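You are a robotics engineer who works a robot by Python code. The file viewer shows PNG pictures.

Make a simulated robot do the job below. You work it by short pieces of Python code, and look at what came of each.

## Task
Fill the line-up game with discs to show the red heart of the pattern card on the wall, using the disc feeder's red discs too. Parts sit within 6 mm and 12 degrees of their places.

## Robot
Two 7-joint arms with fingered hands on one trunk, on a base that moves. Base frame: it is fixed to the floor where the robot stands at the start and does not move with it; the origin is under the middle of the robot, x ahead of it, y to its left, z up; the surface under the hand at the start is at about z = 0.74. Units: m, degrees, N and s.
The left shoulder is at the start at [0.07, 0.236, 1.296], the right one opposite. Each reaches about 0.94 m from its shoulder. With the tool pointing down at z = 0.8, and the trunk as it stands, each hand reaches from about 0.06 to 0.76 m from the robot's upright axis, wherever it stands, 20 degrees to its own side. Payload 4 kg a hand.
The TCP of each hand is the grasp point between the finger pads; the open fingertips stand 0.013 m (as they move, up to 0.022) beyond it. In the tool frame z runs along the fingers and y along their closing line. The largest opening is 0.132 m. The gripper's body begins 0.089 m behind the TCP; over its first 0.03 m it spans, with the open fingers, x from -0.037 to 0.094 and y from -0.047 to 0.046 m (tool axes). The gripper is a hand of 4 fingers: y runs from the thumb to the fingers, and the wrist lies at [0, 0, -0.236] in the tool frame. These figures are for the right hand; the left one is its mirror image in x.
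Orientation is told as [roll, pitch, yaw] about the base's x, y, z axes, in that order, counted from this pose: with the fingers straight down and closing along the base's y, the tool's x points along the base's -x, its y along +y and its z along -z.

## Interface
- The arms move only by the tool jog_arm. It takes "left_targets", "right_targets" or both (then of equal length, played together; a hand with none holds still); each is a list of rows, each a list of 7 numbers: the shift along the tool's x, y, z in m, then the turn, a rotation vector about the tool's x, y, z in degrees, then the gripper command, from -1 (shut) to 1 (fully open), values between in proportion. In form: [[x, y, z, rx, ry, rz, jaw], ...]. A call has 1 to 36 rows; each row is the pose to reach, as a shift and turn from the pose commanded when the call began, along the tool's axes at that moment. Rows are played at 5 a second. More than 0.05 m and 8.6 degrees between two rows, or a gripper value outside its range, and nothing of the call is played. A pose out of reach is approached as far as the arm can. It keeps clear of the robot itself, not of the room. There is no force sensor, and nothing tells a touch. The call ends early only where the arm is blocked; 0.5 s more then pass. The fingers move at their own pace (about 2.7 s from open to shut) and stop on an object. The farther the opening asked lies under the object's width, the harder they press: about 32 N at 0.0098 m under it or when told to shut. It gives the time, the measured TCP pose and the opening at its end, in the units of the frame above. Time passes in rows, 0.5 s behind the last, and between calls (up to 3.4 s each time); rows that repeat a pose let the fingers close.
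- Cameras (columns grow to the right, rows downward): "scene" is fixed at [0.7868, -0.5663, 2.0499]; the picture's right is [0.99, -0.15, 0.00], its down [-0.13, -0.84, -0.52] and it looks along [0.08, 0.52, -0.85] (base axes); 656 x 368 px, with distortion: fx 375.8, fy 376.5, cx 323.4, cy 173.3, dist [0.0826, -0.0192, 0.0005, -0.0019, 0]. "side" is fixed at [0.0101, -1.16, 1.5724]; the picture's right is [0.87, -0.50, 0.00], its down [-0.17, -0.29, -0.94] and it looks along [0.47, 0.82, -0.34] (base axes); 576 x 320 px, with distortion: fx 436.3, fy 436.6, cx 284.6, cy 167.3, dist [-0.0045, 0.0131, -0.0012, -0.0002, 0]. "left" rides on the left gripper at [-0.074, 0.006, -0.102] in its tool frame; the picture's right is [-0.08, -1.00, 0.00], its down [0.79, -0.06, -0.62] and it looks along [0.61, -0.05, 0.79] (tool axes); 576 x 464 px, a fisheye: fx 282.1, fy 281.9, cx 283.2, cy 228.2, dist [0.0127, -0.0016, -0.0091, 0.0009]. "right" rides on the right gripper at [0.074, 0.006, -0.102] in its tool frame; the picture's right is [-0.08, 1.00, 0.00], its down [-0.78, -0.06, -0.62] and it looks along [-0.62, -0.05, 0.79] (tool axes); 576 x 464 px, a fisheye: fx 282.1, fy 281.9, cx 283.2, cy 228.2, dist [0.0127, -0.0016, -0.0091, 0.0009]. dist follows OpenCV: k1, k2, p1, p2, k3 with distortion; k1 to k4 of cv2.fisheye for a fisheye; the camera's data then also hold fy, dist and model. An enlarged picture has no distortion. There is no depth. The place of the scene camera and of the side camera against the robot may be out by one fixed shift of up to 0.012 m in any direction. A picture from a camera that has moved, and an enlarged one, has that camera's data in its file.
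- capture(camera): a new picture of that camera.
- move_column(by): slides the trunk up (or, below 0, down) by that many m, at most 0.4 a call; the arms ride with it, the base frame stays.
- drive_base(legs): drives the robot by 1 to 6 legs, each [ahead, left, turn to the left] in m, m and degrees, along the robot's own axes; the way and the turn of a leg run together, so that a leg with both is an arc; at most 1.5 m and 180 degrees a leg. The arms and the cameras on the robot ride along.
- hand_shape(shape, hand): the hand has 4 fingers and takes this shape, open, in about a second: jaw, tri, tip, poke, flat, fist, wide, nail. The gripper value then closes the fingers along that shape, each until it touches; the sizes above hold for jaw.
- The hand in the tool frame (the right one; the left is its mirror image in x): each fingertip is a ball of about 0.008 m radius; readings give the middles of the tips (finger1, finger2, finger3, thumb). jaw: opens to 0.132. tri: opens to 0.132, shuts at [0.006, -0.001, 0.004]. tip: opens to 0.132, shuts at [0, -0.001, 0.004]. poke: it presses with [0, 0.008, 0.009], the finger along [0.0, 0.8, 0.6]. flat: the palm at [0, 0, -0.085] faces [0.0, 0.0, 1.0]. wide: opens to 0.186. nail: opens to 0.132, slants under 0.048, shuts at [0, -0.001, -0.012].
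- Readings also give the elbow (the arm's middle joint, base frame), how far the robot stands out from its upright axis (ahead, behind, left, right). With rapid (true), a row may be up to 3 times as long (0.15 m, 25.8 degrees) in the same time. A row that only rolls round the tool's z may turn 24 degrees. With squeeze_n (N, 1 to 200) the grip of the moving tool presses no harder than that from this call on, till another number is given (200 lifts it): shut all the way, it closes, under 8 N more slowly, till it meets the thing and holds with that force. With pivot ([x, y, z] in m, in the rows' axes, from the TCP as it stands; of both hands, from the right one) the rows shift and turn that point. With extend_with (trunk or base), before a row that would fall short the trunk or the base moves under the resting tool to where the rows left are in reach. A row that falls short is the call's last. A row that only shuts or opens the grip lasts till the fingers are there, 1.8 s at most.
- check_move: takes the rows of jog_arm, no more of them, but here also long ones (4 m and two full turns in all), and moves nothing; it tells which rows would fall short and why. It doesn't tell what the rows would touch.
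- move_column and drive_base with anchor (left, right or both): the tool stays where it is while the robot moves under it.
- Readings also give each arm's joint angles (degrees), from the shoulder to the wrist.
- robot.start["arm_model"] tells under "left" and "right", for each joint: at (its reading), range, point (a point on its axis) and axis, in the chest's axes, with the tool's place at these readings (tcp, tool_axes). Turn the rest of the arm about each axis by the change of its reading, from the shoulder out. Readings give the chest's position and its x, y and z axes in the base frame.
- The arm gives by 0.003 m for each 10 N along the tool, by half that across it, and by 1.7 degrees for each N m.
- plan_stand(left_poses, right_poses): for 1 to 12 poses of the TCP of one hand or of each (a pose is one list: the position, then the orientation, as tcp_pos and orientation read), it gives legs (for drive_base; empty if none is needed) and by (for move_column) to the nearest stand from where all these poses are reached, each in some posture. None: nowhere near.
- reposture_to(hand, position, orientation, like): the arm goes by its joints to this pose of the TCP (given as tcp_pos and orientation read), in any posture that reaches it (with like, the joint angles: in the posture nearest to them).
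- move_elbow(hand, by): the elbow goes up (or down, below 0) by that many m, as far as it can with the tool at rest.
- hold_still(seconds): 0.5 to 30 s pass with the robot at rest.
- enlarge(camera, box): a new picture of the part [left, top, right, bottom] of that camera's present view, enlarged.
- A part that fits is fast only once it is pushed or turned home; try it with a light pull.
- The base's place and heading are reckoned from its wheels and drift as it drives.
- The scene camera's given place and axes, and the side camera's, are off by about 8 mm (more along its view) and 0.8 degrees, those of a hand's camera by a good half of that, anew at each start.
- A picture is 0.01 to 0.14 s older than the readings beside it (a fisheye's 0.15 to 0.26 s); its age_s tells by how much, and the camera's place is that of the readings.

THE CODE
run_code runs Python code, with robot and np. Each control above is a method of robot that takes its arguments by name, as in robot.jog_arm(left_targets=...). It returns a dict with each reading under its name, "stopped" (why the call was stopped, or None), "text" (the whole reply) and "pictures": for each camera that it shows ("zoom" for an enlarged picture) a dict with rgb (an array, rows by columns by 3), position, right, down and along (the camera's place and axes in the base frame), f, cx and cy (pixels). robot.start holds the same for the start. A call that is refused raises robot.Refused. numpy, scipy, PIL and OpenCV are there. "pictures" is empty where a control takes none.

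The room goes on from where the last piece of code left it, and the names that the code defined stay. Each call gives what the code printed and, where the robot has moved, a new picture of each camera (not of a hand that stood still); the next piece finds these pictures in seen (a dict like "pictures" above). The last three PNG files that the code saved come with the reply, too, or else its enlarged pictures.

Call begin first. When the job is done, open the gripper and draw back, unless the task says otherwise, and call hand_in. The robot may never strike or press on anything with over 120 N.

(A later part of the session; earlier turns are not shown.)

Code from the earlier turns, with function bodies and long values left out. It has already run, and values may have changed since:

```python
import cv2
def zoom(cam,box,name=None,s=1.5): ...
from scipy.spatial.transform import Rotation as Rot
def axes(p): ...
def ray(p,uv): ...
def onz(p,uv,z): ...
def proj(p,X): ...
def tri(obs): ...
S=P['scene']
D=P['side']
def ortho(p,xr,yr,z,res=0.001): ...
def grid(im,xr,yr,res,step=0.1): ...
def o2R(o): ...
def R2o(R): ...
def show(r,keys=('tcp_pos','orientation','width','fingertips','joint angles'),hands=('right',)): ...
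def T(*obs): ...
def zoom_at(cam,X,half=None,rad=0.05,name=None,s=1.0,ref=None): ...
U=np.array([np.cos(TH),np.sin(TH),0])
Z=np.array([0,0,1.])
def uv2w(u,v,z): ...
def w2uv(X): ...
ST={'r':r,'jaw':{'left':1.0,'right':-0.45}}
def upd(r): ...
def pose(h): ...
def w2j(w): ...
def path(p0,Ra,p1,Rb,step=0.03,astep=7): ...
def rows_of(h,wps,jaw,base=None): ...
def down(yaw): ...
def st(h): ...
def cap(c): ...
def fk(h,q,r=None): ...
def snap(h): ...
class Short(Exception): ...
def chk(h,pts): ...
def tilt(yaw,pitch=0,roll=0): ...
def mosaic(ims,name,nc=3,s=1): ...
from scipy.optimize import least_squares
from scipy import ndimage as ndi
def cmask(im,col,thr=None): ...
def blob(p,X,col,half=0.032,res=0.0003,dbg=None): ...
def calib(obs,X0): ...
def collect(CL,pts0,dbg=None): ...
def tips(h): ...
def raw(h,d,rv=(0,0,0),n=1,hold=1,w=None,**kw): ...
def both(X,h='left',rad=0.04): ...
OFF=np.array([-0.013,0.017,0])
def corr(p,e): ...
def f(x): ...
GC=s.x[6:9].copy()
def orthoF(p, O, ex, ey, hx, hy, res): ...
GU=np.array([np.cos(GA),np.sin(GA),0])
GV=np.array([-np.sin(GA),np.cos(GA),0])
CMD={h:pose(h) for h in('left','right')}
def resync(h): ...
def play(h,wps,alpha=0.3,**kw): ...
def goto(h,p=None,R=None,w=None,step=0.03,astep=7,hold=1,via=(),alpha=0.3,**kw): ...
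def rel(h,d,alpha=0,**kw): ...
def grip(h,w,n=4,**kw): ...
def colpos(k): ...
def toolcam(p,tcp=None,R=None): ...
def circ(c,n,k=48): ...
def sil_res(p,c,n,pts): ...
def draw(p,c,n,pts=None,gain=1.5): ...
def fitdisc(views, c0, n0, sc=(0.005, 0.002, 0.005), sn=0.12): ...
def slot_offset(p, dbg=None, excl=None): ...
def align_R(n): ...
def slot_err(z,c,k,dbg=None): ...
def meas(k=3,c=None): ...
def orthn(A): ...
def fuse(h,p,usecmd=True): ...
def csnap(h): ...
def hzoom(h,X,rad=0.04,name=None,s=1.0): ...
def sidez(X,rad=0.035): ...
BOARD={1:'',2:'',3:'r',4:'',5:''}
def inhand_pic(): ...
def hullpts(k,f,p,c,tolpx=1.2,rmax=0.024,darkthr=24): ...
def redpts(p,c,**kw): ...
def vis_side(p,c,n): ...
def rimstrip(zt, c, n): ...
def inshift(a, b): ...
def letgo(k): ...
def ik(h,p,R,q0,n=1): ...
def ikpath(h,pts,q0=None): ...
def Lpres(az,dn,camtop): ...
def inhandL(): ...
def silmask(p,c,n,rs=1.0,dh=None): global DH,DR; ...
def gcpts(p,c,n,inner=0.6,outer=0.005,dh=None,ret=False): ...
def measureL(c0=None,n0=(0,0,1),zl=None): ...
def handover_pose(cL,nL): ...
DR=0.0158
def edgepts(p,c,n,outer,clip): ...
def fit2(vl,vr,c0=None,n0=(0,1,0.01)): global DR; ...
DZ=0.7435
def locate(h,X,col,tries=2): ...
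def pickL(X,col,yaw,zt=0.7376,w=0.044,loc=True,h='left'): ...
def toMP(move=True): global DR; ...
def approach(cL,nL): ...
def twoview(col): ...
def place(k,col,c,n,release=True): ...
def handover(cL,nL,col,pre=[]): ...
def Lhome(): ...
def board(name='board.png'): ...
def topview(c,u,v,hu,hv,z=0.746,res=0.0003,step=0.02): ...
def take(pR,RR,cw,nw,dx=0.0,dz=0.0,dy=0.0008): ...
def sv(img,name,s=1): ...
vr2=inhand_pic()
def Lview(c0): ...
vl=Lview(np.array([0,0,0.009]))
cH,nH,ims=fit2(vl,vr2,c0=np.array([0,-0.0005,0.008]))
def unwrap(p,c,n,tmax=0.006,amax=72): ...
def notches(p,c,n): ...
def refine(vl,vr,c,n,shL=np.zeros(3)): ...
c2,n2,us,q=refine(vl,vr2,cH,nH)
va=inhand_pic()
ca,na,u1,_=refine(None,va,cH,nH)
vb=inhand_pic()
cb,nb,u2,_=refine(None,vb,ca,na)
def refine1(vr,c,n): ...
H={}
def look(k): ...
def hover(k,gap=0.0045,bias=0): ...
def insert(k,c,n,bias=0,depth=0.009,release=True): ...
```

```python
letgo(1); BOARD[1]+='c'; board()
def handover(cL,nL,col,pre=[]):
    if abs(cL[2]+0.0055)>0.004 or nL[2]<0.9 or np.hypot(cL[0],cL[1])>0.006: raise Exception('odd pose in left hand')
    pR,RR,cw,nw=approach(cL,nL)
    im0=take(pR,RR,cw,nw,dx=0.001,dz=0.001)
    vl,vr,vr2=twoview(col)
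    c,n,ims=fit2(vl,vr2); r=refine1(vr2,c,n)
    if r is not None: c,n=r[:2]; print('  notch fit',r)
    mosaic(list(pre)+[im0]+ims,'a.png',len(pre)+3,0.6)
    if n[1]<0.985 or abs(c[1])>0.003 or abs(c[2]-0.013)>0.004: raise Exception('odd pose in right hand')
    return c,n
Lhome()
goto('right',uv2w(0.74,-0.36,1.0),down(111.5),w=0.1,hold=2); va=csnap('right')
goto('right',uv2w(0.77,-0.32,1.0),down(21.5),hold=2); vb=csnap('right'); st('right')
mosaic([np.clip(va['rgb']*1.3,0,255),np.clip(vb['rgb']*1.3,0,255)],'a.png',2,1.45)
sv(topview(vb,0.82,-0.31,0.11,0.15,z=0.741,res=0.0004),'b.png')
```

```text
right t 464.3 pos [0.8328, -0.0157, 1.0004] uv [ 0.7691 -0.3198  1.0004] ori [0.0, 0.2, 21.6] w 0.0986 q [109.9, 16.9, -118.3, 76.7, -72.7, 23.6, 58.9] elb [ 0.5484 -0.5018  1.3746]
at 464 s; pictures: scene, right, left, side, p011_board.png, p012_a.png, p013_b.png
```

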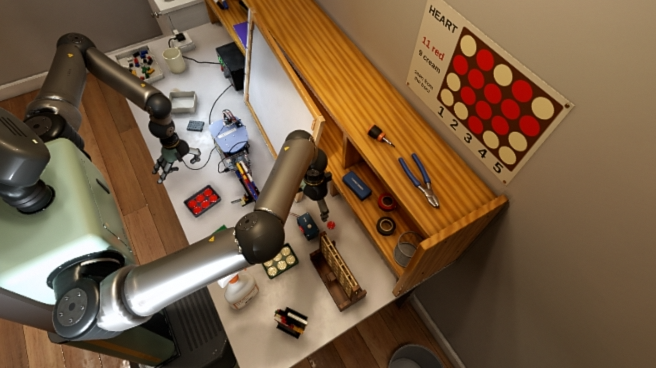

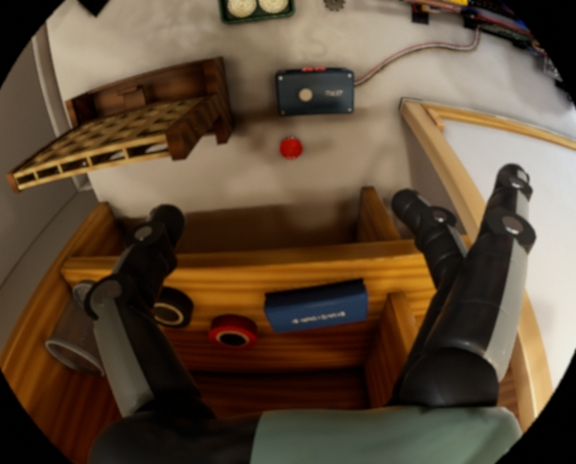

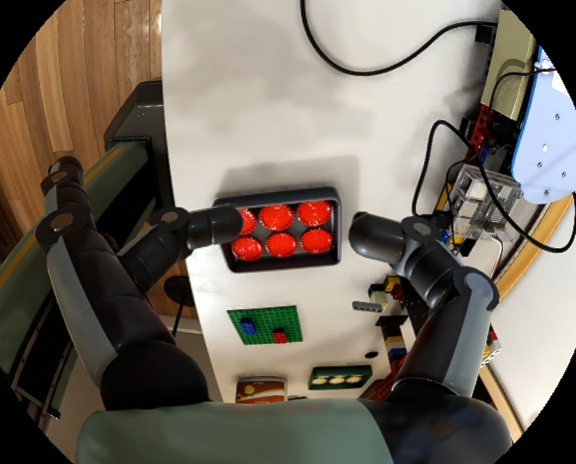

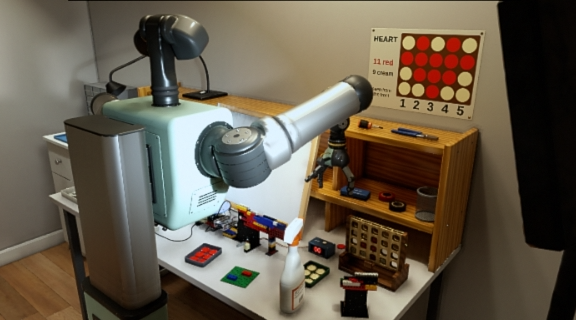

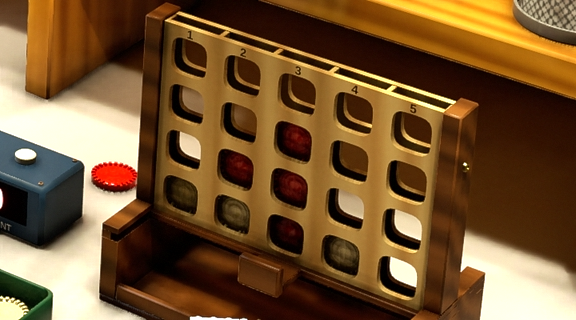

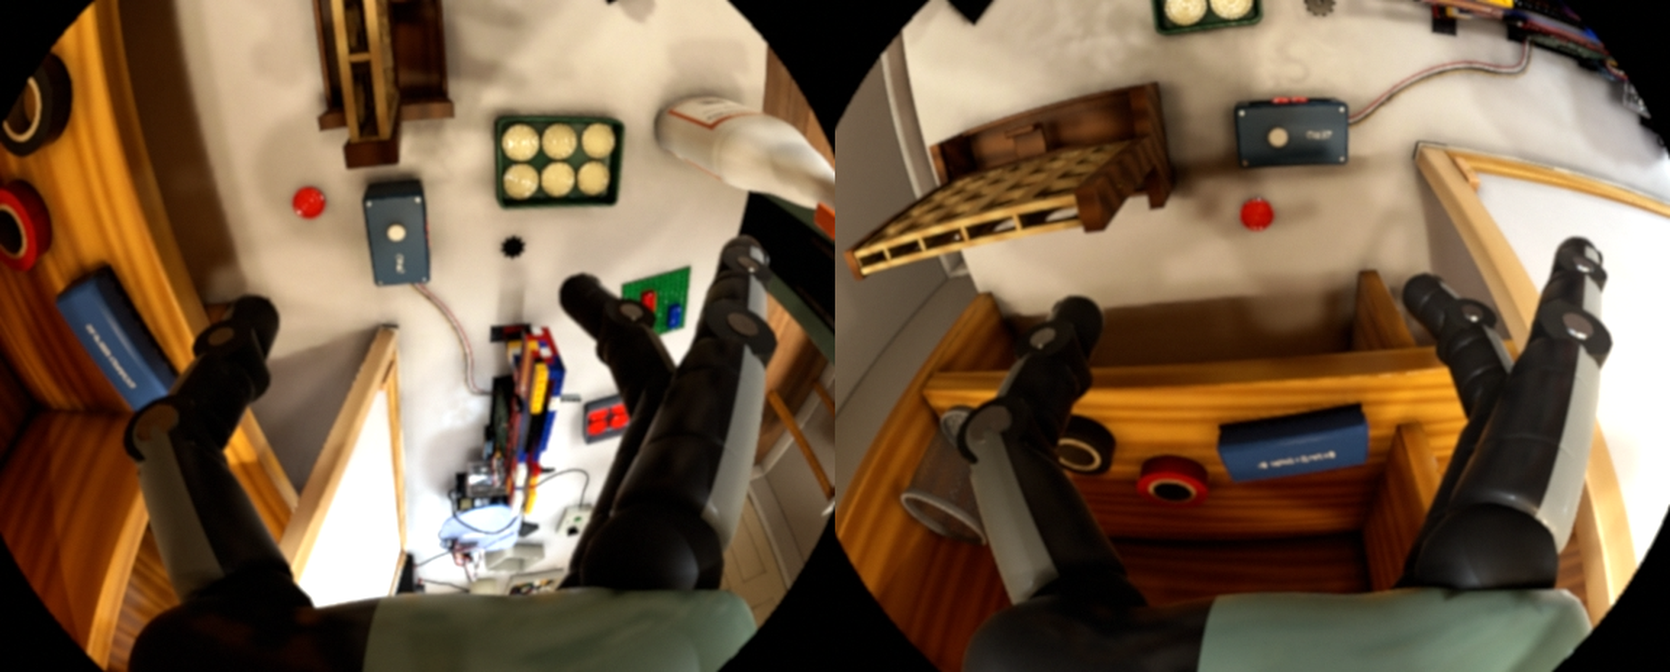

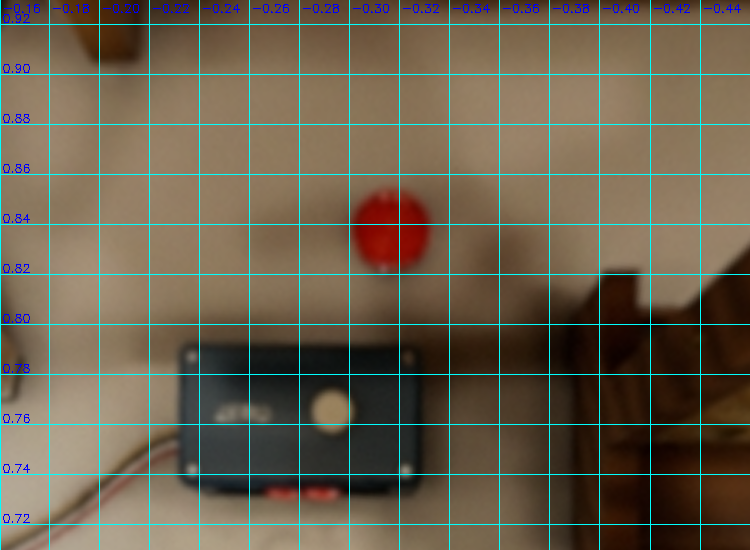

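```python
def edge_uz(obs):
    A=[];B=[]
    for p,uv,off in obs:
        v=w2uv(ray(p,uv)[0]);o=w2uv(np.array(p['position'])+off); nrm=np.array([v[2],-v[0]]);nrm/=np.linalg.norm(nrm);A.append(nrm);B.append(nrm@o[[0,2]])
    x=np.linalg.lstsq(np.array(A),np.array(B),rcond=None)[0]; return x,np.array(A)@x-B
zv=hzoom('right',uv2w(0.9,-0.32,0.9),0.07); sv(np.clip(zv['rgb']*1.4,0,255),'a.png')
goto('right',uv2w(0.79,-0.32,0.90),hold=2,step=0.015); st('right')
zw=hzoom('right',uv2w(0.9,-0.32,0.9),0.06); sv(np.clip(zw['rgb']*1.4,0,255),'b.png')
zs=zoom_at('side',uv2w(0.83,-0.32,0.95)-OFF,rad=0.14,ref=D,name='c.png',s=2)
```

```text
right t 466.2 pos [0.8527, -0.0085, 0.8998] uv [ 0.7903 -0.3204  0.8998] ori [-0.1, 0.2, 21.7] w 0.0986 q [98.9, 12.8, -122.1, 66.5, -65.2, 19.7, 55.8] elb [ 0.565  -0.4788  1.3147]
at 466 s; pictures: scene, right, side, p014_a.png, p015_b.png, p016_c.png
```

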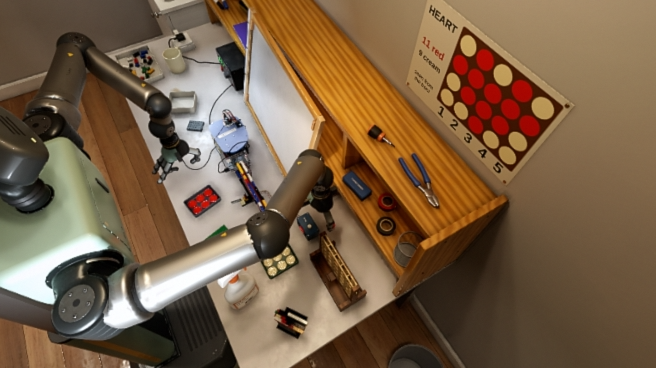

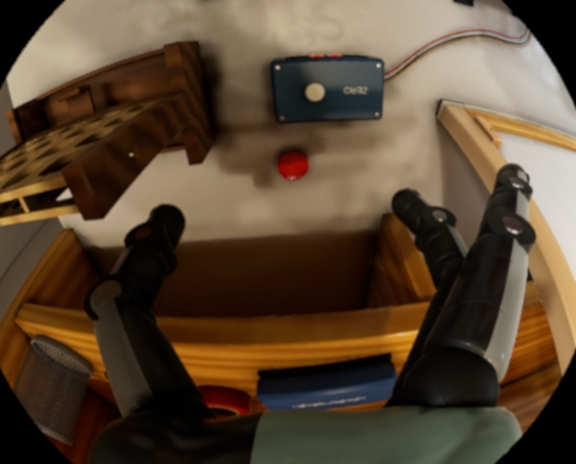

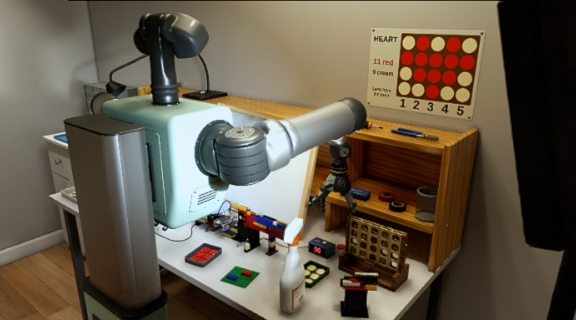

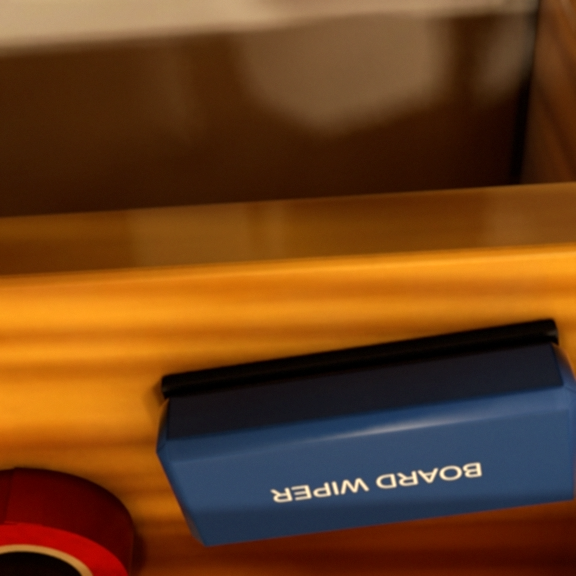

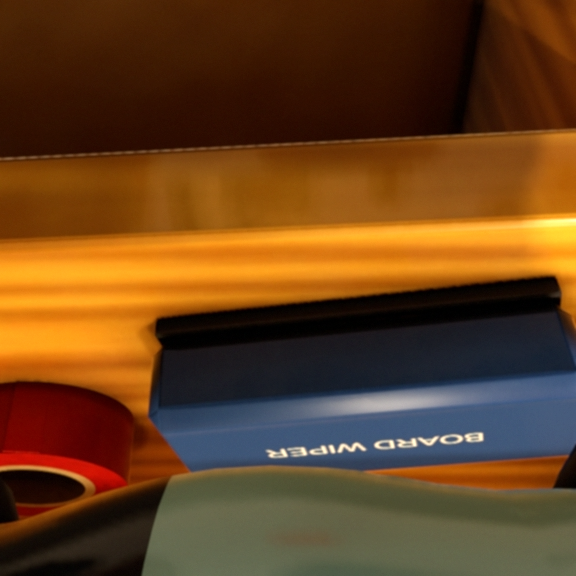

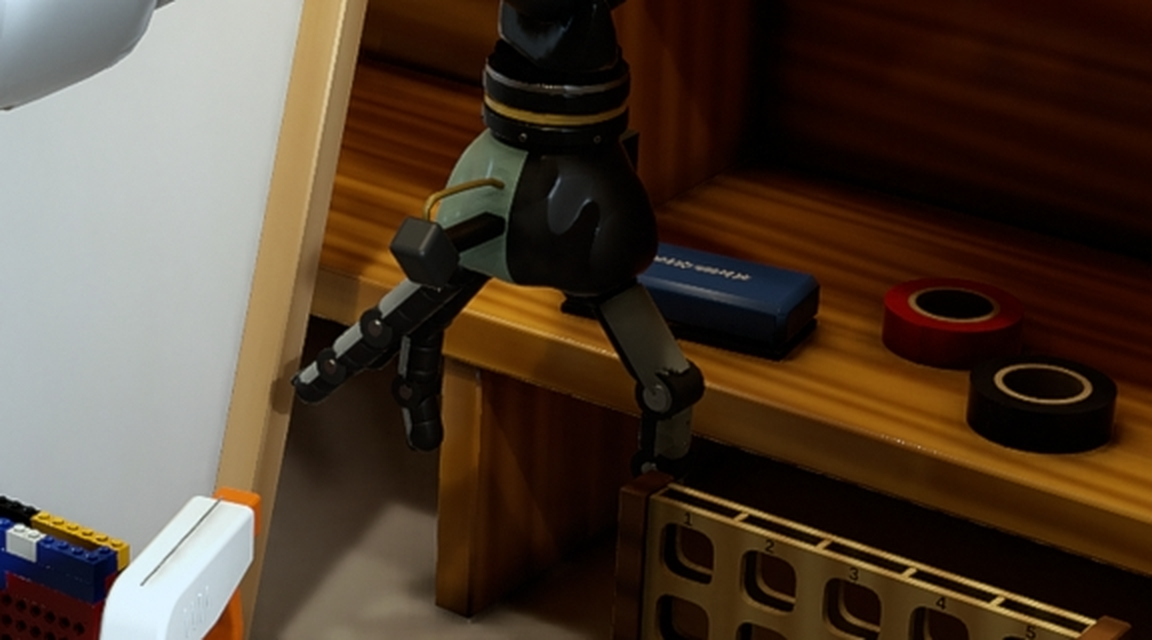

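```python
goto('right',uv2w(0.79,-0.31,0.98),w=0.044,step=0.02)
print('top edge',edge_uz([(zv,(288,261),0),(zw,(288,229),0)]),'bottom',edge_uz([(zv,(288,199),0),(zw,(288,144),0)]))
print('with side',edge_uz([(zv,(288,261),0),(zw,(288,229),0),(zs,(800/2,418/2),OFF)]))
print('wb edge',[w2uv(T((zs,(285,400),2),(S,(0,0),1))[0])*0 for _ in range(0)])
print(ST['r']['chest position'],ST['r']['trunk travel left (down, up)'])
def lean(yaw,about_y=0,about_x=0): return down(yaw)@Rot.from_euler('yx',[about_y,about_x],degrees=True).as_matrix()
for a in (6,-6):
    Rr_=lean(21.5,a); print(a,'tool z',w2uv(Rr_[:,2]))
Rr_=lean(21.5,-6) if (lean(21.5,-6)[:,2]@U)>0 else lean(21.5,6)
print(chk('right',[(uv2w(0.825,-0.317,0.86),Rr_),(uv2w(0.837,-0.317,0.738),Rr_)]))
q,w=ikpath('right',[(uv2w(0.837,-0.317,0.738),Rr_)]); print(q,w,'\n',w2uv(fk('right',q)[2]))
```

```text
top edge (array([0.8959, 0.9002]), array([0., 0.])) bottom (array([0.8974, 0.8749]), array([0., 0.]))
with side (array([0.895 , 0.9011]), array([ 0.    , -0.0003,  0.0003]))
wb edge []
[0.215, -0.123, 1.2759] [-0.753, 0.187]
6 tool z [-0.1045  0.     -0.9945]
-6 tool z [ 0.1045 -0.     -0.9945]
every row is in reach
right fingertips at the last pose, as now bent (base frame): [[0.837, 0.097, 0.747], [0.887, 0.038, 0.732], [0.88, 0.115, 0.752], [0.91, -0.02, 0.734]]
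[  77.79     -1.3075 -134.2563   32.8922  -47.8341   22.5187   50.8151] 0.002964758409881316 
 [[ 0.2217 -0.3544  1.2764]
 [ 0.2222 -0.4277  1.2765]
 [ 0.324  -0.4246  1.2544]
 [ 0.5563 -0.3952  1.1817]
 [ 0.7816 -0.298   1.0427]
 [ 0.8123 -0.3171  0.973 ]
 [ 0.8181 -0.317   0.9183]]
at 468 s; pictures: scene, right, side
```

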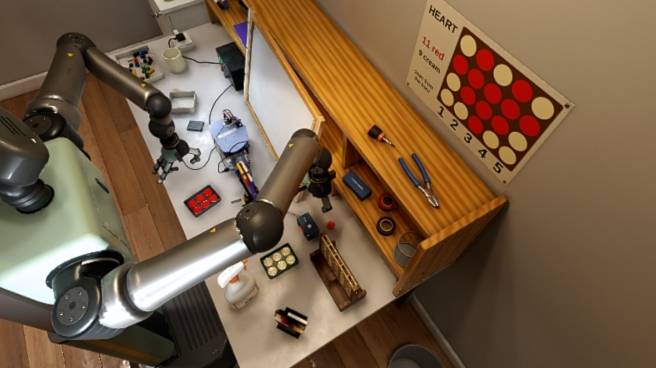

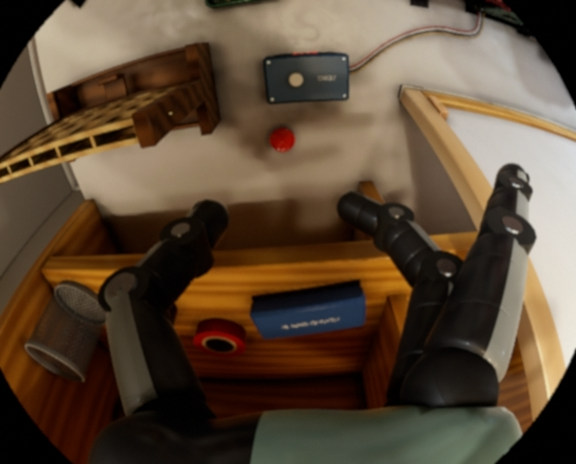

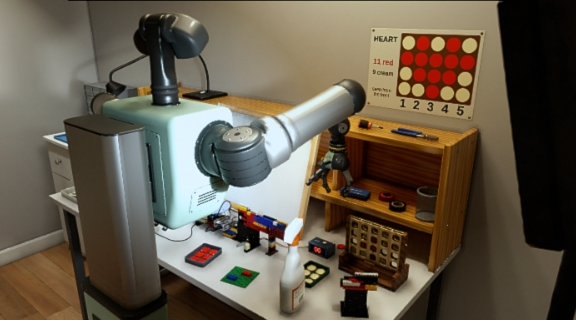

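```python
upd(robot.hand_shape(shape='nail',hand='right'))
Rr_=lean(21.5,-10,0)
for sgn in (1,-1):
    Rt=lean(21.5,-10,1.5*sgn)
    if Rt[2,1]>0: Rr_=Rt
print(w2uv(Rr_.T))
goto('right',uv2w(0.80,-0.317,0.97),Rr_,w=0.044,hold=4)
goto('right',uv2w(0.815,-0.317,0.86),step=0.015)
goto('right',uv2w(0.83,-0.317,0.79),step=0.012,hold=2); st('right'); print(ST['r']['right_fingertips'])
X=locate('right',uv2w(0.837,-0.317,DZ),'r')
zs=zoom_at('side',uv2w(0.84,-0.32,0.85)-OFF,rad=0.14,ref=D); sv(np.clip(zs['rgb']*1.6,0,255),'a.png',1.6)
zs=zoom_at('scene',uv2w(0.86,-0.32,0.9)-OFF,rad=0.12,ref=S,name='b.png',s=1.4)
```

```text
[[-0.9848  0.0045 -0.1736]
 [-0.      0.9997  0.0262]
 [ 0.1736  0.0258 -0.9845]]
right t 474.5 pos [0.8889, 0.0099, 0.7885] uv [ 0.8307 -0.3166  0.7885] ori [1.4, -10.2, 21.1] w 0.0425 q [86.3, 11.0, -123.9, 58.0, -50.5, 6.7, 54.3] elb [ 0.5671 -0.4673  1.2361]
[[0.023, 0.1021, -0.0121], [0.0004, 0.0299, -0.0103], [-0.0234, 0.1016, -0.0118], [-0.0004, -0.0308, -0.0129]]
  disc at [ 0.8352 -0.3237  0.7435] d 0.0341 0.0531 sol 0.92
Traceback (most recent call last):
  File "code70", line 10, in <module>
    X=locate('right',uv2w(0.837,-0.317,DZ),'r')
  File "code54", line 9, in locate
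    if b_['dmin']<0.029 or b_['dmax']>0.039: raise Exception('bad blob')
                                             ^^^^^^^^^^^^^^^^^^^^^^^^^^^
Exception: bad blob
at 475 s; pictures: scene, right, side
```

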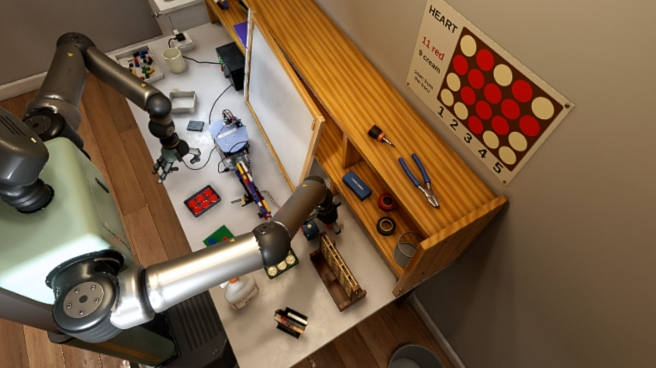

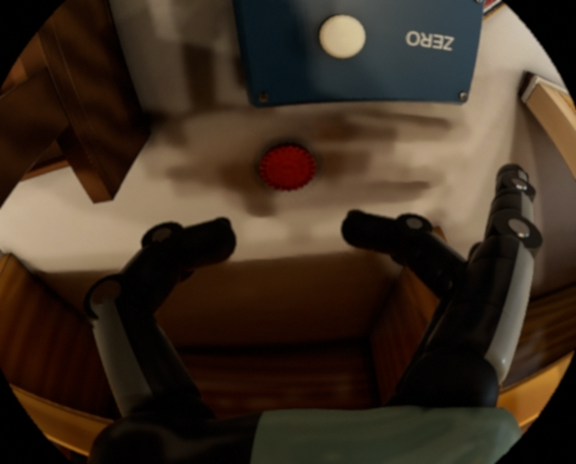

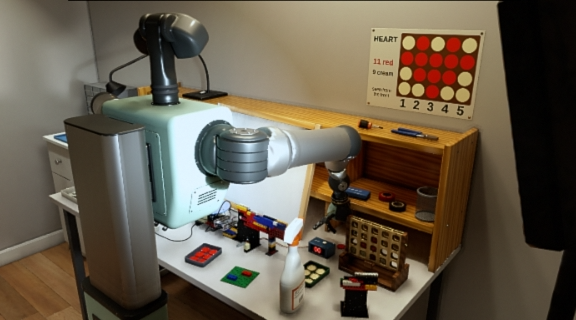

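```python
RTH=[0.55]
_cm=cmask
def cmask(im,col,thr=None): return _cm(im,col,RTH[0] if col=='r' else thr)
X=locate('right',uv2w(0.837,-0.317,DZ),'r')
zs=zoom_at('side',uv2w(0.84,-0.32,0.85)-OFF,rad=0.14,ref=D); sv(np.clip(zs['rgb']*2.0,0,255),'a.png',1.6)
zs=zoom_at('scene',uv2w(0.86,-0.32,0.9)-OFF,rad=0.12,ref=S); sv(np.clip(zs['rgb']*1.5,0,255),'b.png',1.4)
```

```text
disc at [ 0.8345 -0.3156  0.7435] d 0.0312 0.0312 sol 1.00
at 475 s; pictures: p017_a.png, p018_b.png
```

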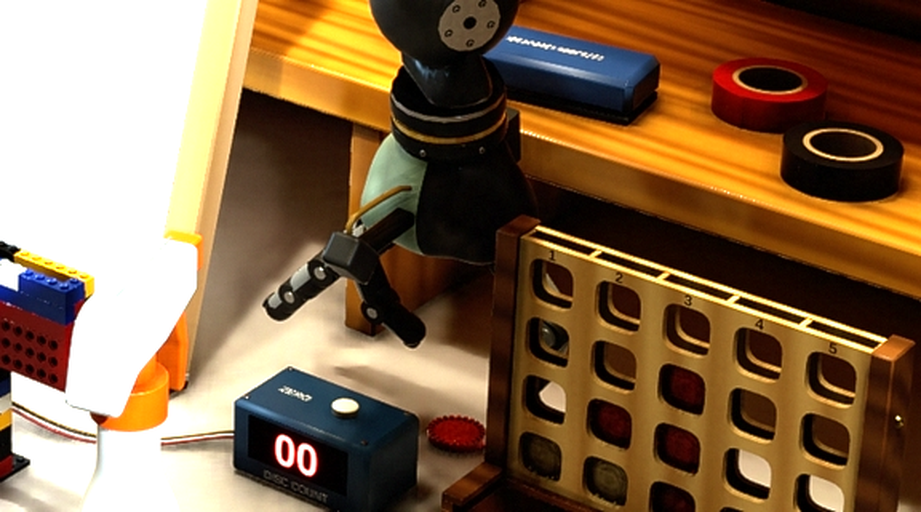

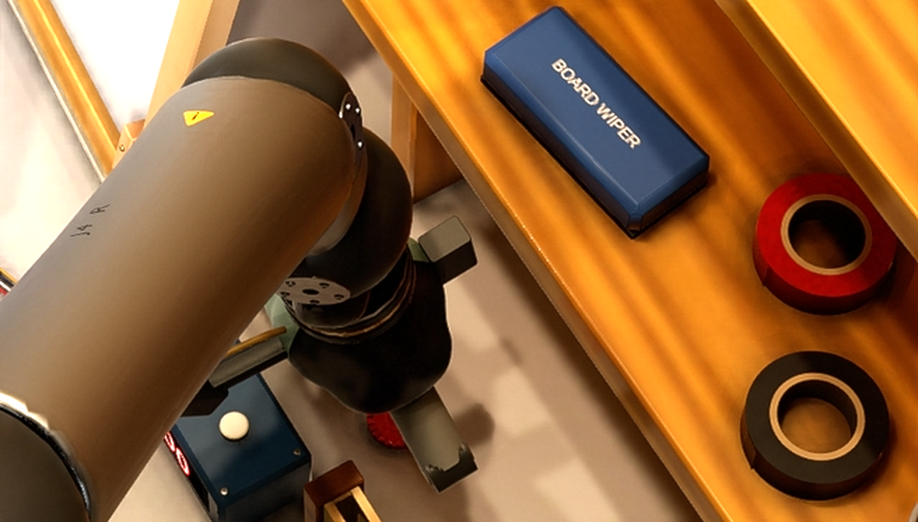

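```python
tg=X+Rr_@np.array([0,0.0005,0.006])
goto('right',np.r_[tg[:2],0.757],step=0.008,hold=2)
X=(X+2*locate('right',X,'r'))/3; tg=X+Rr_@np.array([0,0.0005,0.006])
goto('right',np.r_[tg[:2],0.7388],step=0.004,hold=1,alpha=0); st('right'); print(ST['r']['right_fingertips'])
ims=[np.clip(hzoom('right',X,0.04)['rgb']*1.8,0,255)]
r=grip('right',0.018,n=3,squeeze_n=5); print(r['right_width'])
r=rel('right',Z*0.032-U*0.002,step=0.008); print(r['right_width'])
ims.append(np.clip(hzoom('right',X+Z*0.03,0.04)['rgb']*1.8,0,255)); mosaic(ims,'a.png',2)
```

```text
disc at [ 0.8353 -0.3164  0.7435] d 0.0312 0.0324 sol 1.00
right t 477.5 pos [0.8935, 0.0144, 0.7379] uv [ 0.8366 -0.3141  0.7379] ori [1.4, -10.3, 21.1] w 0.0425 q [79.3, 6.5, -124.4, 46.3, -47.7, 8.2, 50.1] elb [ 0.5612 -0.4412  1.193 ]
[[0.023, 0.1021, -0.0121], [0.0004, 0.0299, -0.0103], [-0.0234, 0.1016, -0.0118], [-0.0004, -0.0308, -0.0129]]
0.0269
0.0262
at 480 s; pictures: scene, right, side, p019_a.png
```

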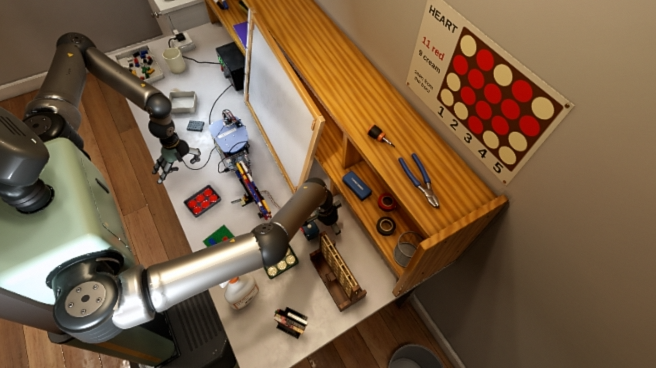

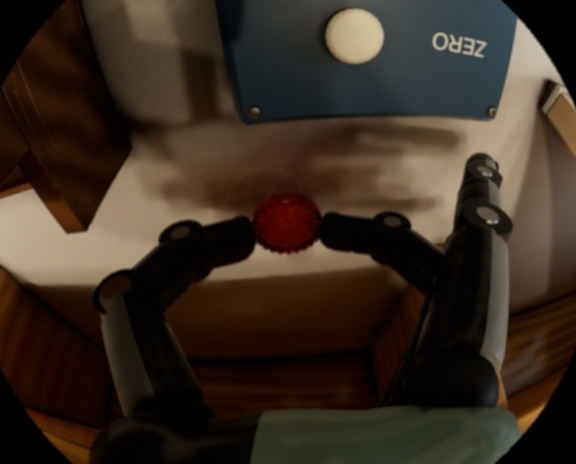

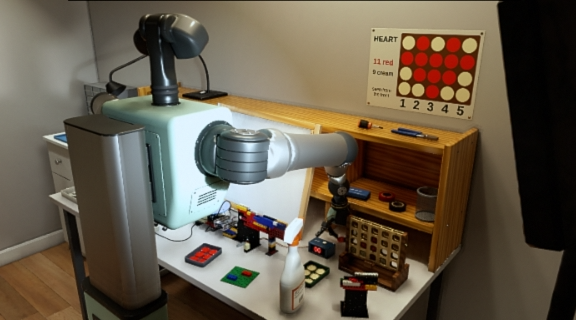

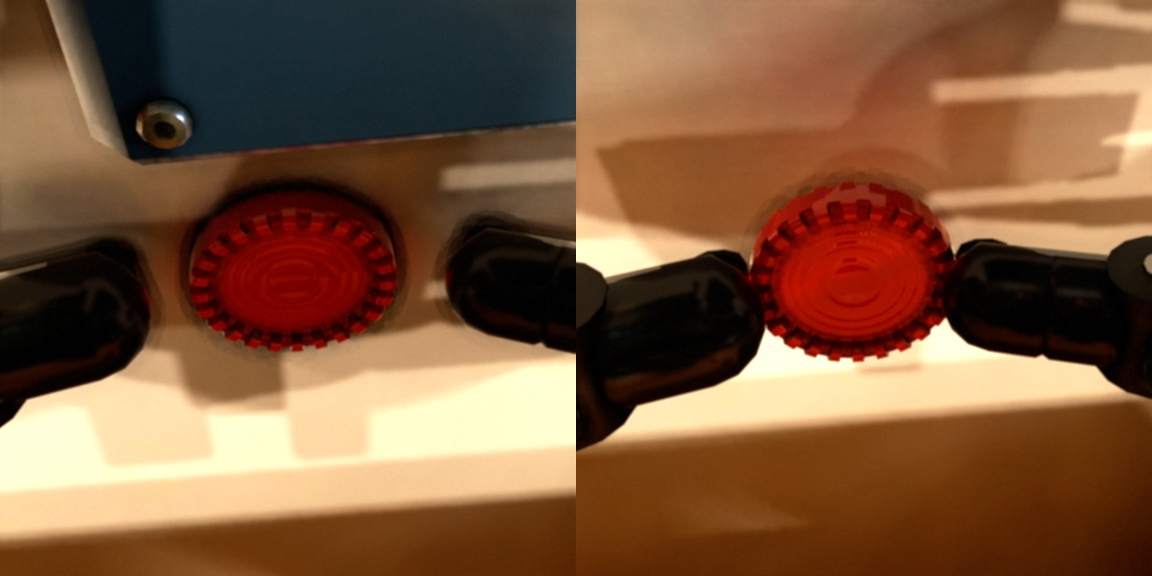

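```python
goto('right',uv2w(0.815,-0.315,0.86),step=0.012)
goto('right',uv2w(0.79,-0.31,0.95),step=0.02)
Rs=lean(10,0,3); Rs=Rs if Rs[2,1]>0 else lean(10,0,-3)
goto('right',uv2w(0.545,-0.24,0.93),Rs,step=0.02,astep=4,via=[(uv2w(0.68,-0.27,0.95),Rr_)])
goto('right',uv2w(0.54,-0.245,0.80),step=0.02); st('right'); print(ST['r']['right_width'],tips('right')[:,2])
```

```text
right t 489.1 pos [0.5917, -0.0308, 0.7989] uv [ 0.5392 -0.2455  0.7989] ori [3.1, -0.1, 9.8] w 0.0188 q [85.3, 19.7, -116.3, 112.6, -62.2, -15.3, 102.0] elb [ 0.5585 -0.5186  1.23  ]
0.0188 [0.8161 0.8103 0.8141 0.8104]
at 489 s; pictures: scene, right, side
```

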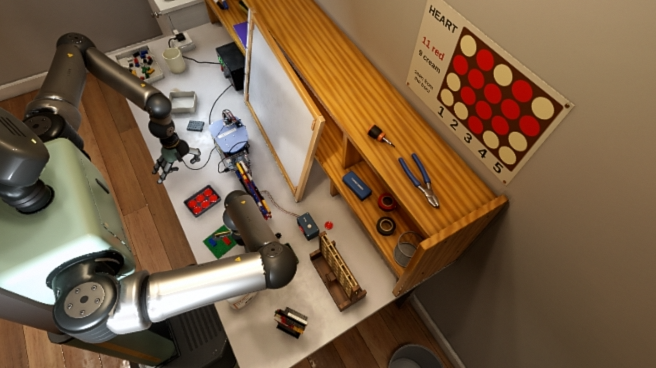

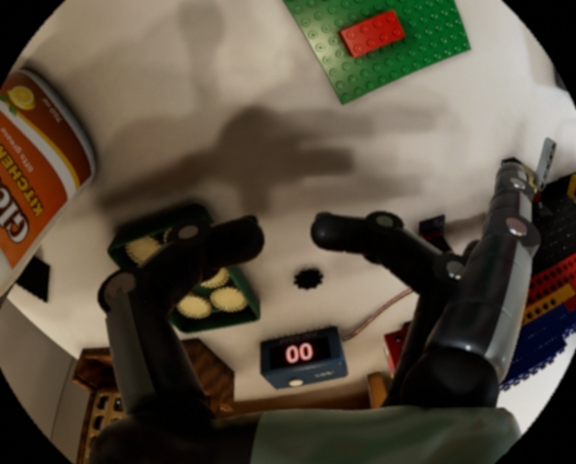

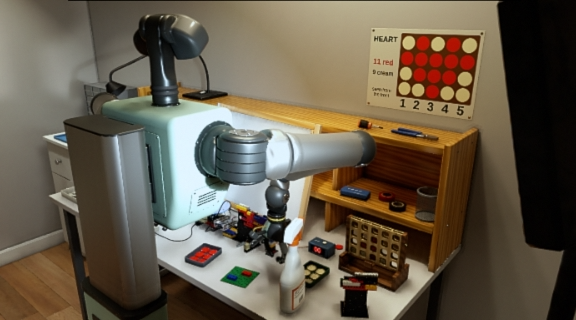

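```python
goto('right',uv2w(0.545,-0.24,0.94),step=0.025,w=0.044)
zs=zoom_at('scene',uv2w(0.82,-0.32,0.75)-OFF,rad=0.12,ref=S); sv(zs['rgb'],'b.png',1.4)
goto('right',uv2w(0.79,-0.31,0.95),Rr_,via=[(uv2w(0.68,-0.27,0.95),Rr_)],hold=2)
X=locate('right',uv2w(0.83,-0.31,DZ),'r')
sv(topview(csnap('right'),0.82,-0.31,0.09,0.12,z=0.741,res=0.0004),'a.png')
```

```text
disc at [ 0.8282 -0.3122  0.7435] d 0.0287 0.0305 sol 1.00
Traceback (most recent call last):
  File "code74", line 4, in <module>
    X=locate('right',uv2w(0.83,-0.31,DZ),'r')
  File "code54", line 9, in locate
    if b_['dmin']<0.029 or b_['dmax']>0.039: raise Exception('bad blob')
                                             ^^^^^^^^^^^^^^^^^^^^^^^^^^^
Exception: bad blob
at 494 s; pictures: scene, right, side, p020_b.png
```

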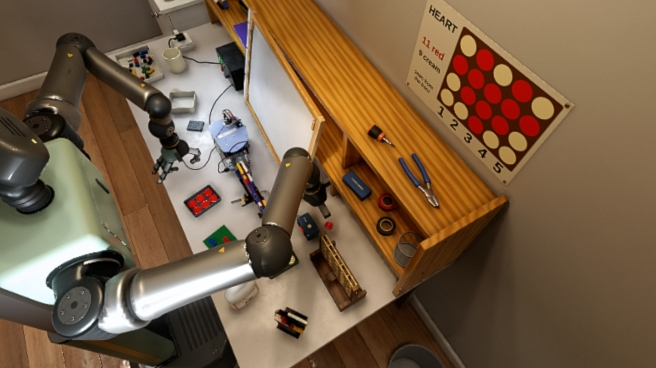

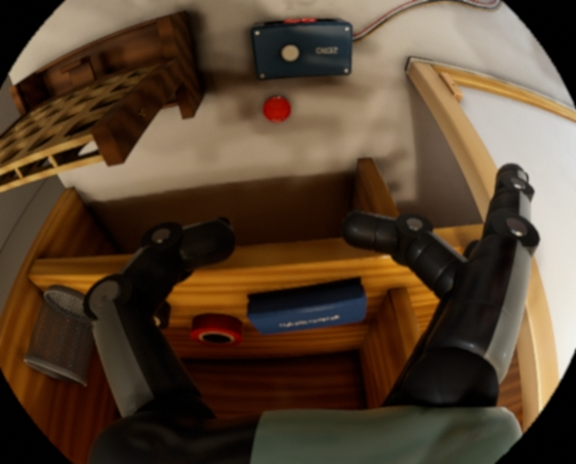

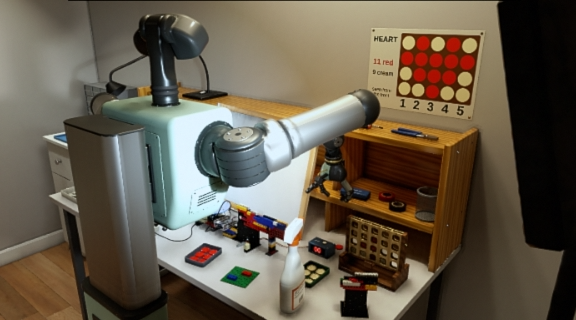

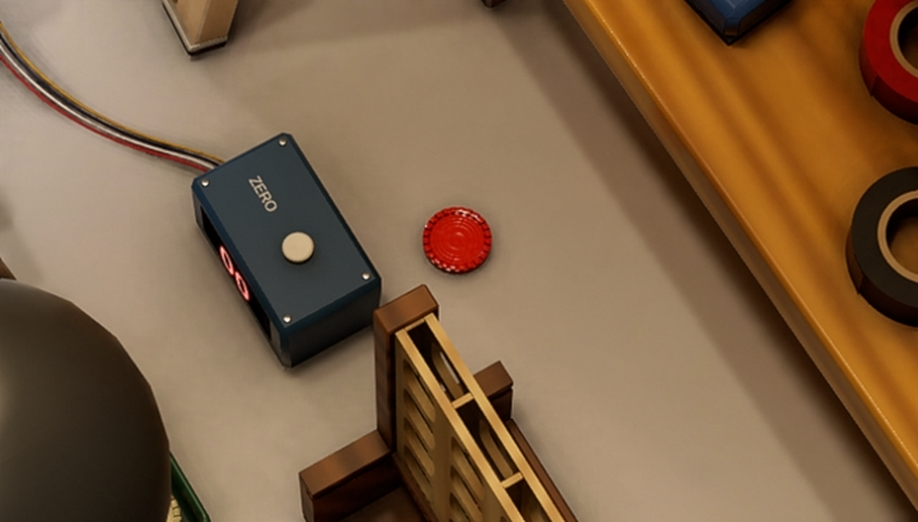

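```python
RTH[0]=0.5
X=uv2w(0.8282,-0.3122,DZ); Rr_=lean(21.5,-4,0)
goto('right',uv2w(0.805,-0.312,0.86),Rr_,step=0.015,astep=2)
goto('right',uv2w(0.822,-0.312,0.79),step=0.012,hold=2)
X=locate('right',X,'r'); tg=X+Rr_@np.array([0,0.0005,0.006])
goto('right',np.r_[tg[:2],0.757],step=0.008,hold=2)
X=(X+2*locate('right',X,'r'))/3; tg=X+Rr_@np.array([0,0.0005,0.006])
goto('right',np.r_[tg[:2],0.7405],step=0.004,hold=1,alpha=0)
for i in range(4):
    z=csnap('right'); print(round(CMD['right'][0][2],4),ST['r']['right_tcp_pos'][2],round(fuse('right',cap('right'),False)['tcp'][2],4),ST['r']['right_fingertips'])
    if i<3: rel('right',-Z*0.0018)
zs=zoom_at('scene',uv2w(0.86,-0.32,0.86)-OFF,rad=0.09,ref=S); sv(np.clip(zs['rgb']*1.5,0,255),'b.png',1.0)
sv(np.clip(hzoom('right',X,0.04)['rgb']*1.8,0,255),'a.png')
```

```text
disc at [ 0.8271 -0.3123  0.7435] d 0.0321 0.0333 sol 1.00
  disc at [ 0.8283 -0.3126  0.7435] d 0.0320 0.0336 sol 1.00
0.7405 0.7402 0.7404 [[0.0234, 0.1016, -0.0118], [0.0004, 0.0298, -0.0105], [-0.0236, 0.1001, -0.0098], [0.0001, -0.031, -0.012]]
0.7387 0.7396 0.7398 [[0.0234, 0.1016, -0.0118], [0.0004, 0.0298, -0.0105], [-0.0236, 0.1001, -0.0098], [0.0001, -0.031, -0.012]]
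0.7369 0.7381 0.738 [[0.0234, 0.1016, -0.0118], [0.0004, 0.0298, -0.0105], [-0.0236, 0.1001, -0.0098], [0.0001, -0.031, -0.012]]
0.7351 0.7378 0.7377 [[0.0234, 0.1016, -0.0118], [0.0004, 0.0298, -0.0105], [-0.0236, 0.1001, -0.0098], [0.0001, -0.031, -0.012]]
at 503 s; pictures: scene, right, side, p021_b.png, p022_a.png
```

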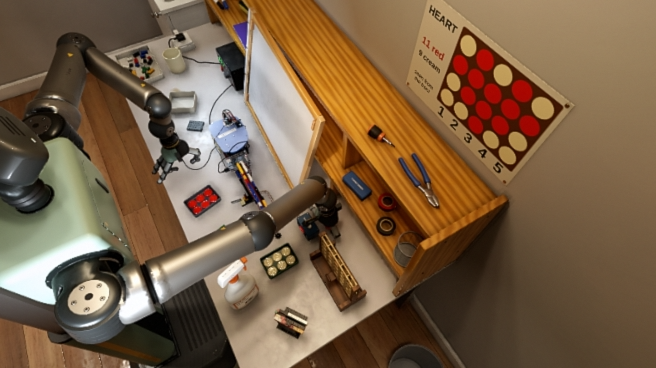

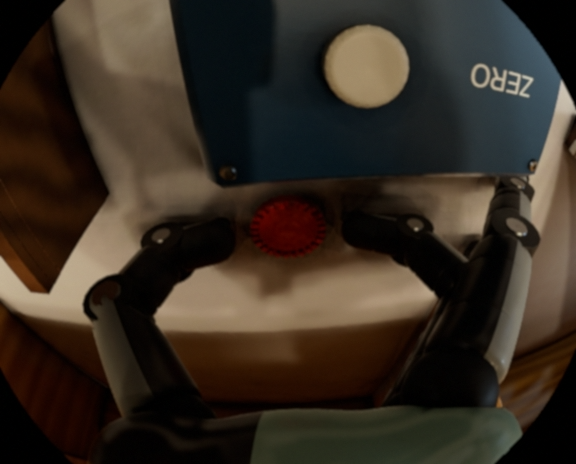

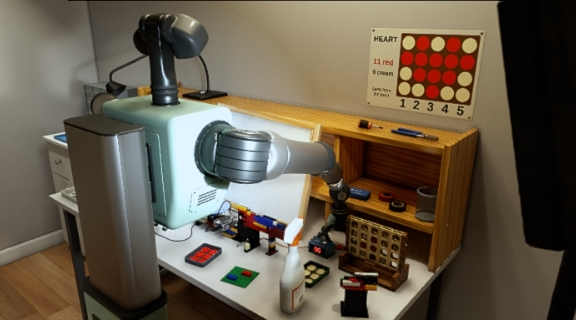

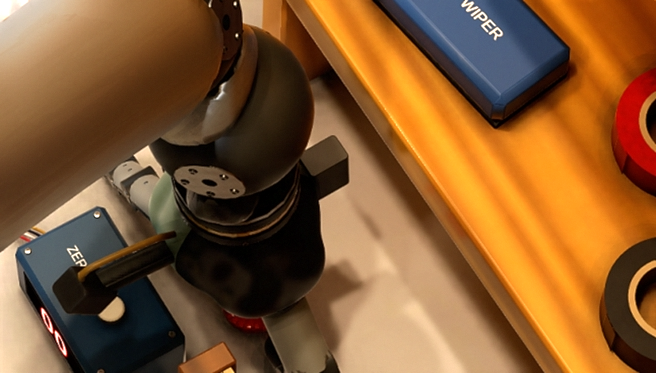

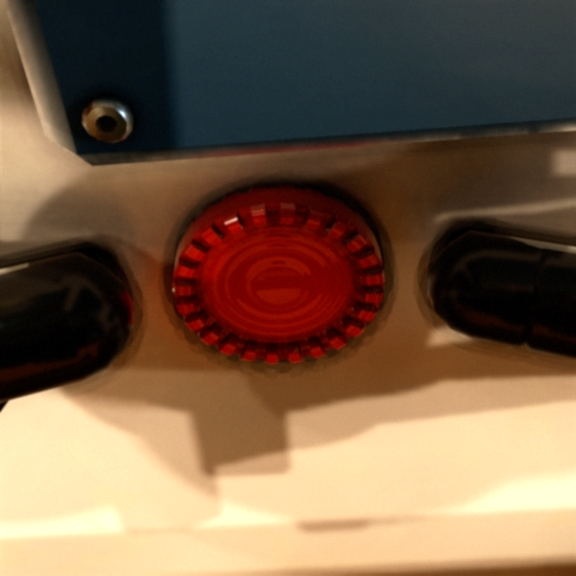

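```python
rel('right',Z*0.0015)
r=grip('right',0.020,n=3,squeeze_n=5); print(r['right_width'],r['right_tcp_pos'],r['right_fingertips'])
ims=[np.clip(hzoom('right',X,0.03)['rgb']*1.8,0,255)]
r=rel('right',Z*0.016,step=0.008); print(r['right_width'],r['right_fingertips'])
ims.append(np.clip(hzoom('right',X+Z*0.015,0.03)['rgb']*1.8,0,255))
for i in range(3): r=upd(robot.hold_still(seconds=3)); print(r['right_width'],r['right_fingertips'])
ims.append(np.clip(hzoom('right',X+Z*0.015,0.03)['rgb']*1.8,0,255)); mosaic(ims,'a.png',3)
```

```text
0.0279 [0.8862, 0.0156, 0.7397] [[0.0236, 0.0969, -0.0075], [0.0002, 0.0211, -0.0117], [-0.0223, 0.0931, -0.0038], [0.0007, -0.0233, -0.0131]]
0.027 [[0.0224, 0.0915, -0.0033], [0.0002, 0.0211, -0.0117], [-0.0232, 0.0869, 0.0003], [0.0007, -0.0233, -0.0131]]
0.0269 [[0.0224, 0.0915, -0.0033], [0.0002, 0.0211, -0.0117], [-0.0232, 0.0869, 0.0003], [0.0007, -0.0233, -0.0131]]
0.0269 [[0.0224, 0.0915, -0.0033], [0.0002, 0.0211, -0.0117], [-0.0232, 0.0863, 0.0002], [0.0007, -0.0233, -0.0131]]
0.0269 [[0.0224, 0.0915, -0.0033], [0.0002, 0.0211, -0.0117], [-0.0232, 0.0863, 0.0002], [0.0007, -0.0233, -0.0131]]
at 515 s; pictures: scene, right, side, p023_a.png
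```

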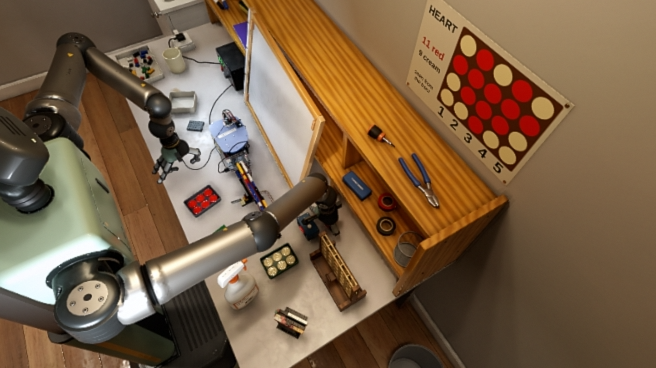

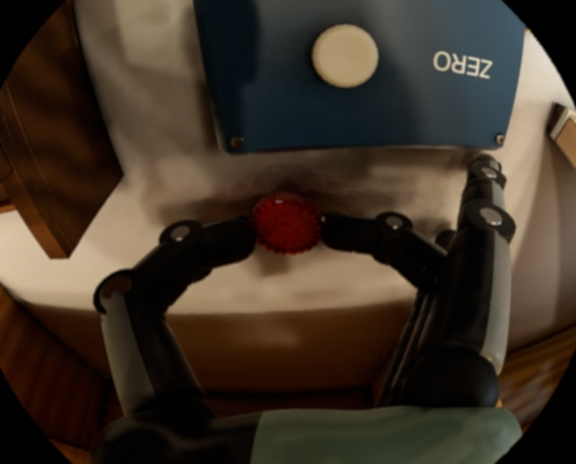

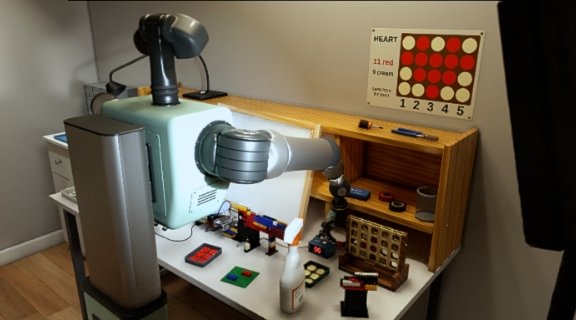

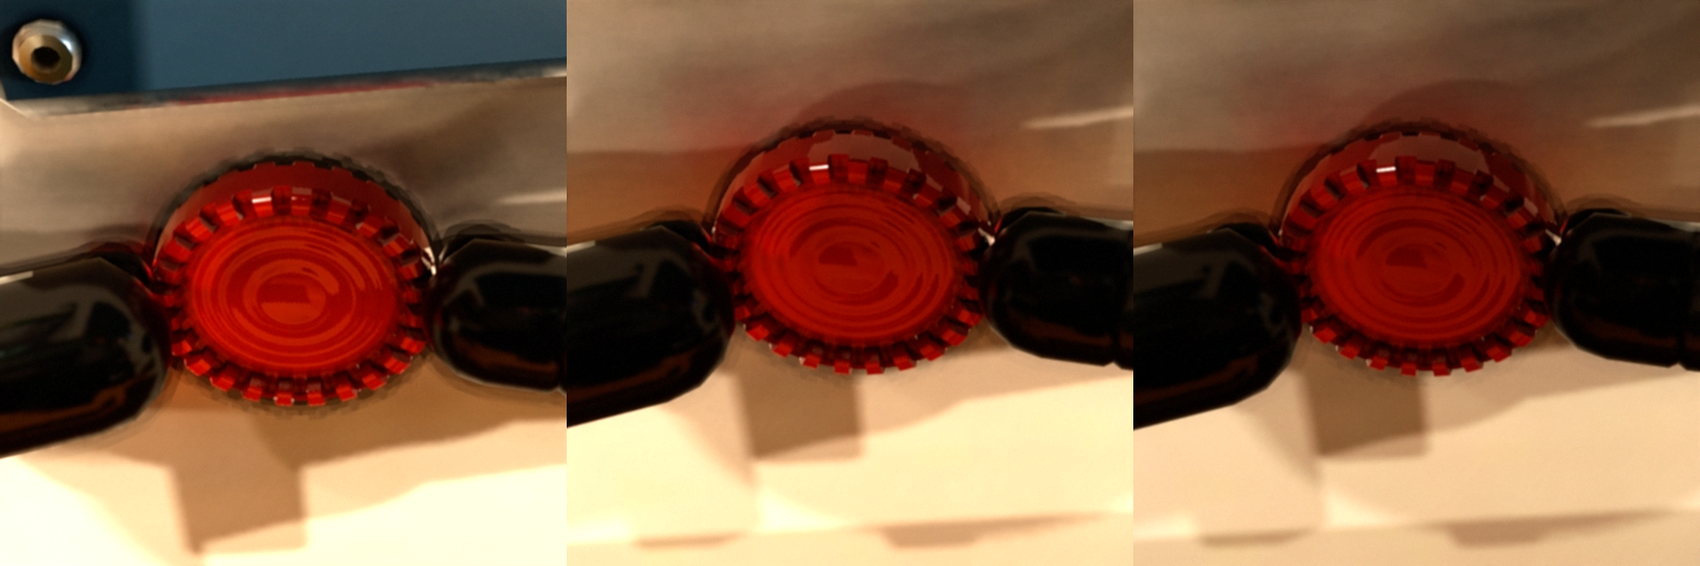

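```python
def held(h,lo=0.0225):
    w=ST['r'][h+'_width']; print('  w',w,end='')
    if w<lo: raise Exception('disc lost')
goto('right',uv2w(0.82,-0.31,0.80),step=0.008); held('right')
goto('right',uv2w(0.80,-0.305,0.90),step=0.012); held('right')
goto('right',uv2w(0.68,-0.30,0.905),step=0.015); held('right')
goto('right',uv2w(0.56,-0.25,0.905),Rs,step=0.015,astep=3); held('right')
goto('right',uv2w(0.54,-0.245,0.78),step=0.015); held('right')
goto('right',uv2w(0.54,-0.245,0.7425),step=0.006,alpha=0); held('right'); print(tips('right')[:,2])
grip('right',0.046,n=3); rel('right',Z*0.05,step=0.012)
X=locate('right',uv2w(0.54,-0.245,DZ),'r')
goto('right',uv2w(0.56,-0.25,0.96),step=0.025)
upd(robot.hand_shape(shape='tip',hand='right'))
goto('right',uv2w(0.70,-0.49,1.0),down(111.5),w=0.022,via=[(uv2w(0.68,-0.31,0.99),down(40))])
```

```text
w 0.0269  w 0.0269  w 0.0265  w 0.0262  w 0.0262  w 0.0262[0.7509 0.7548 0.7474 0.7536]
  disc at [ 0.5386 -0.2471  0.7435] d 0.0316 0.0318 sol 1.00
at 538 s; pictures: scene, right, side
```

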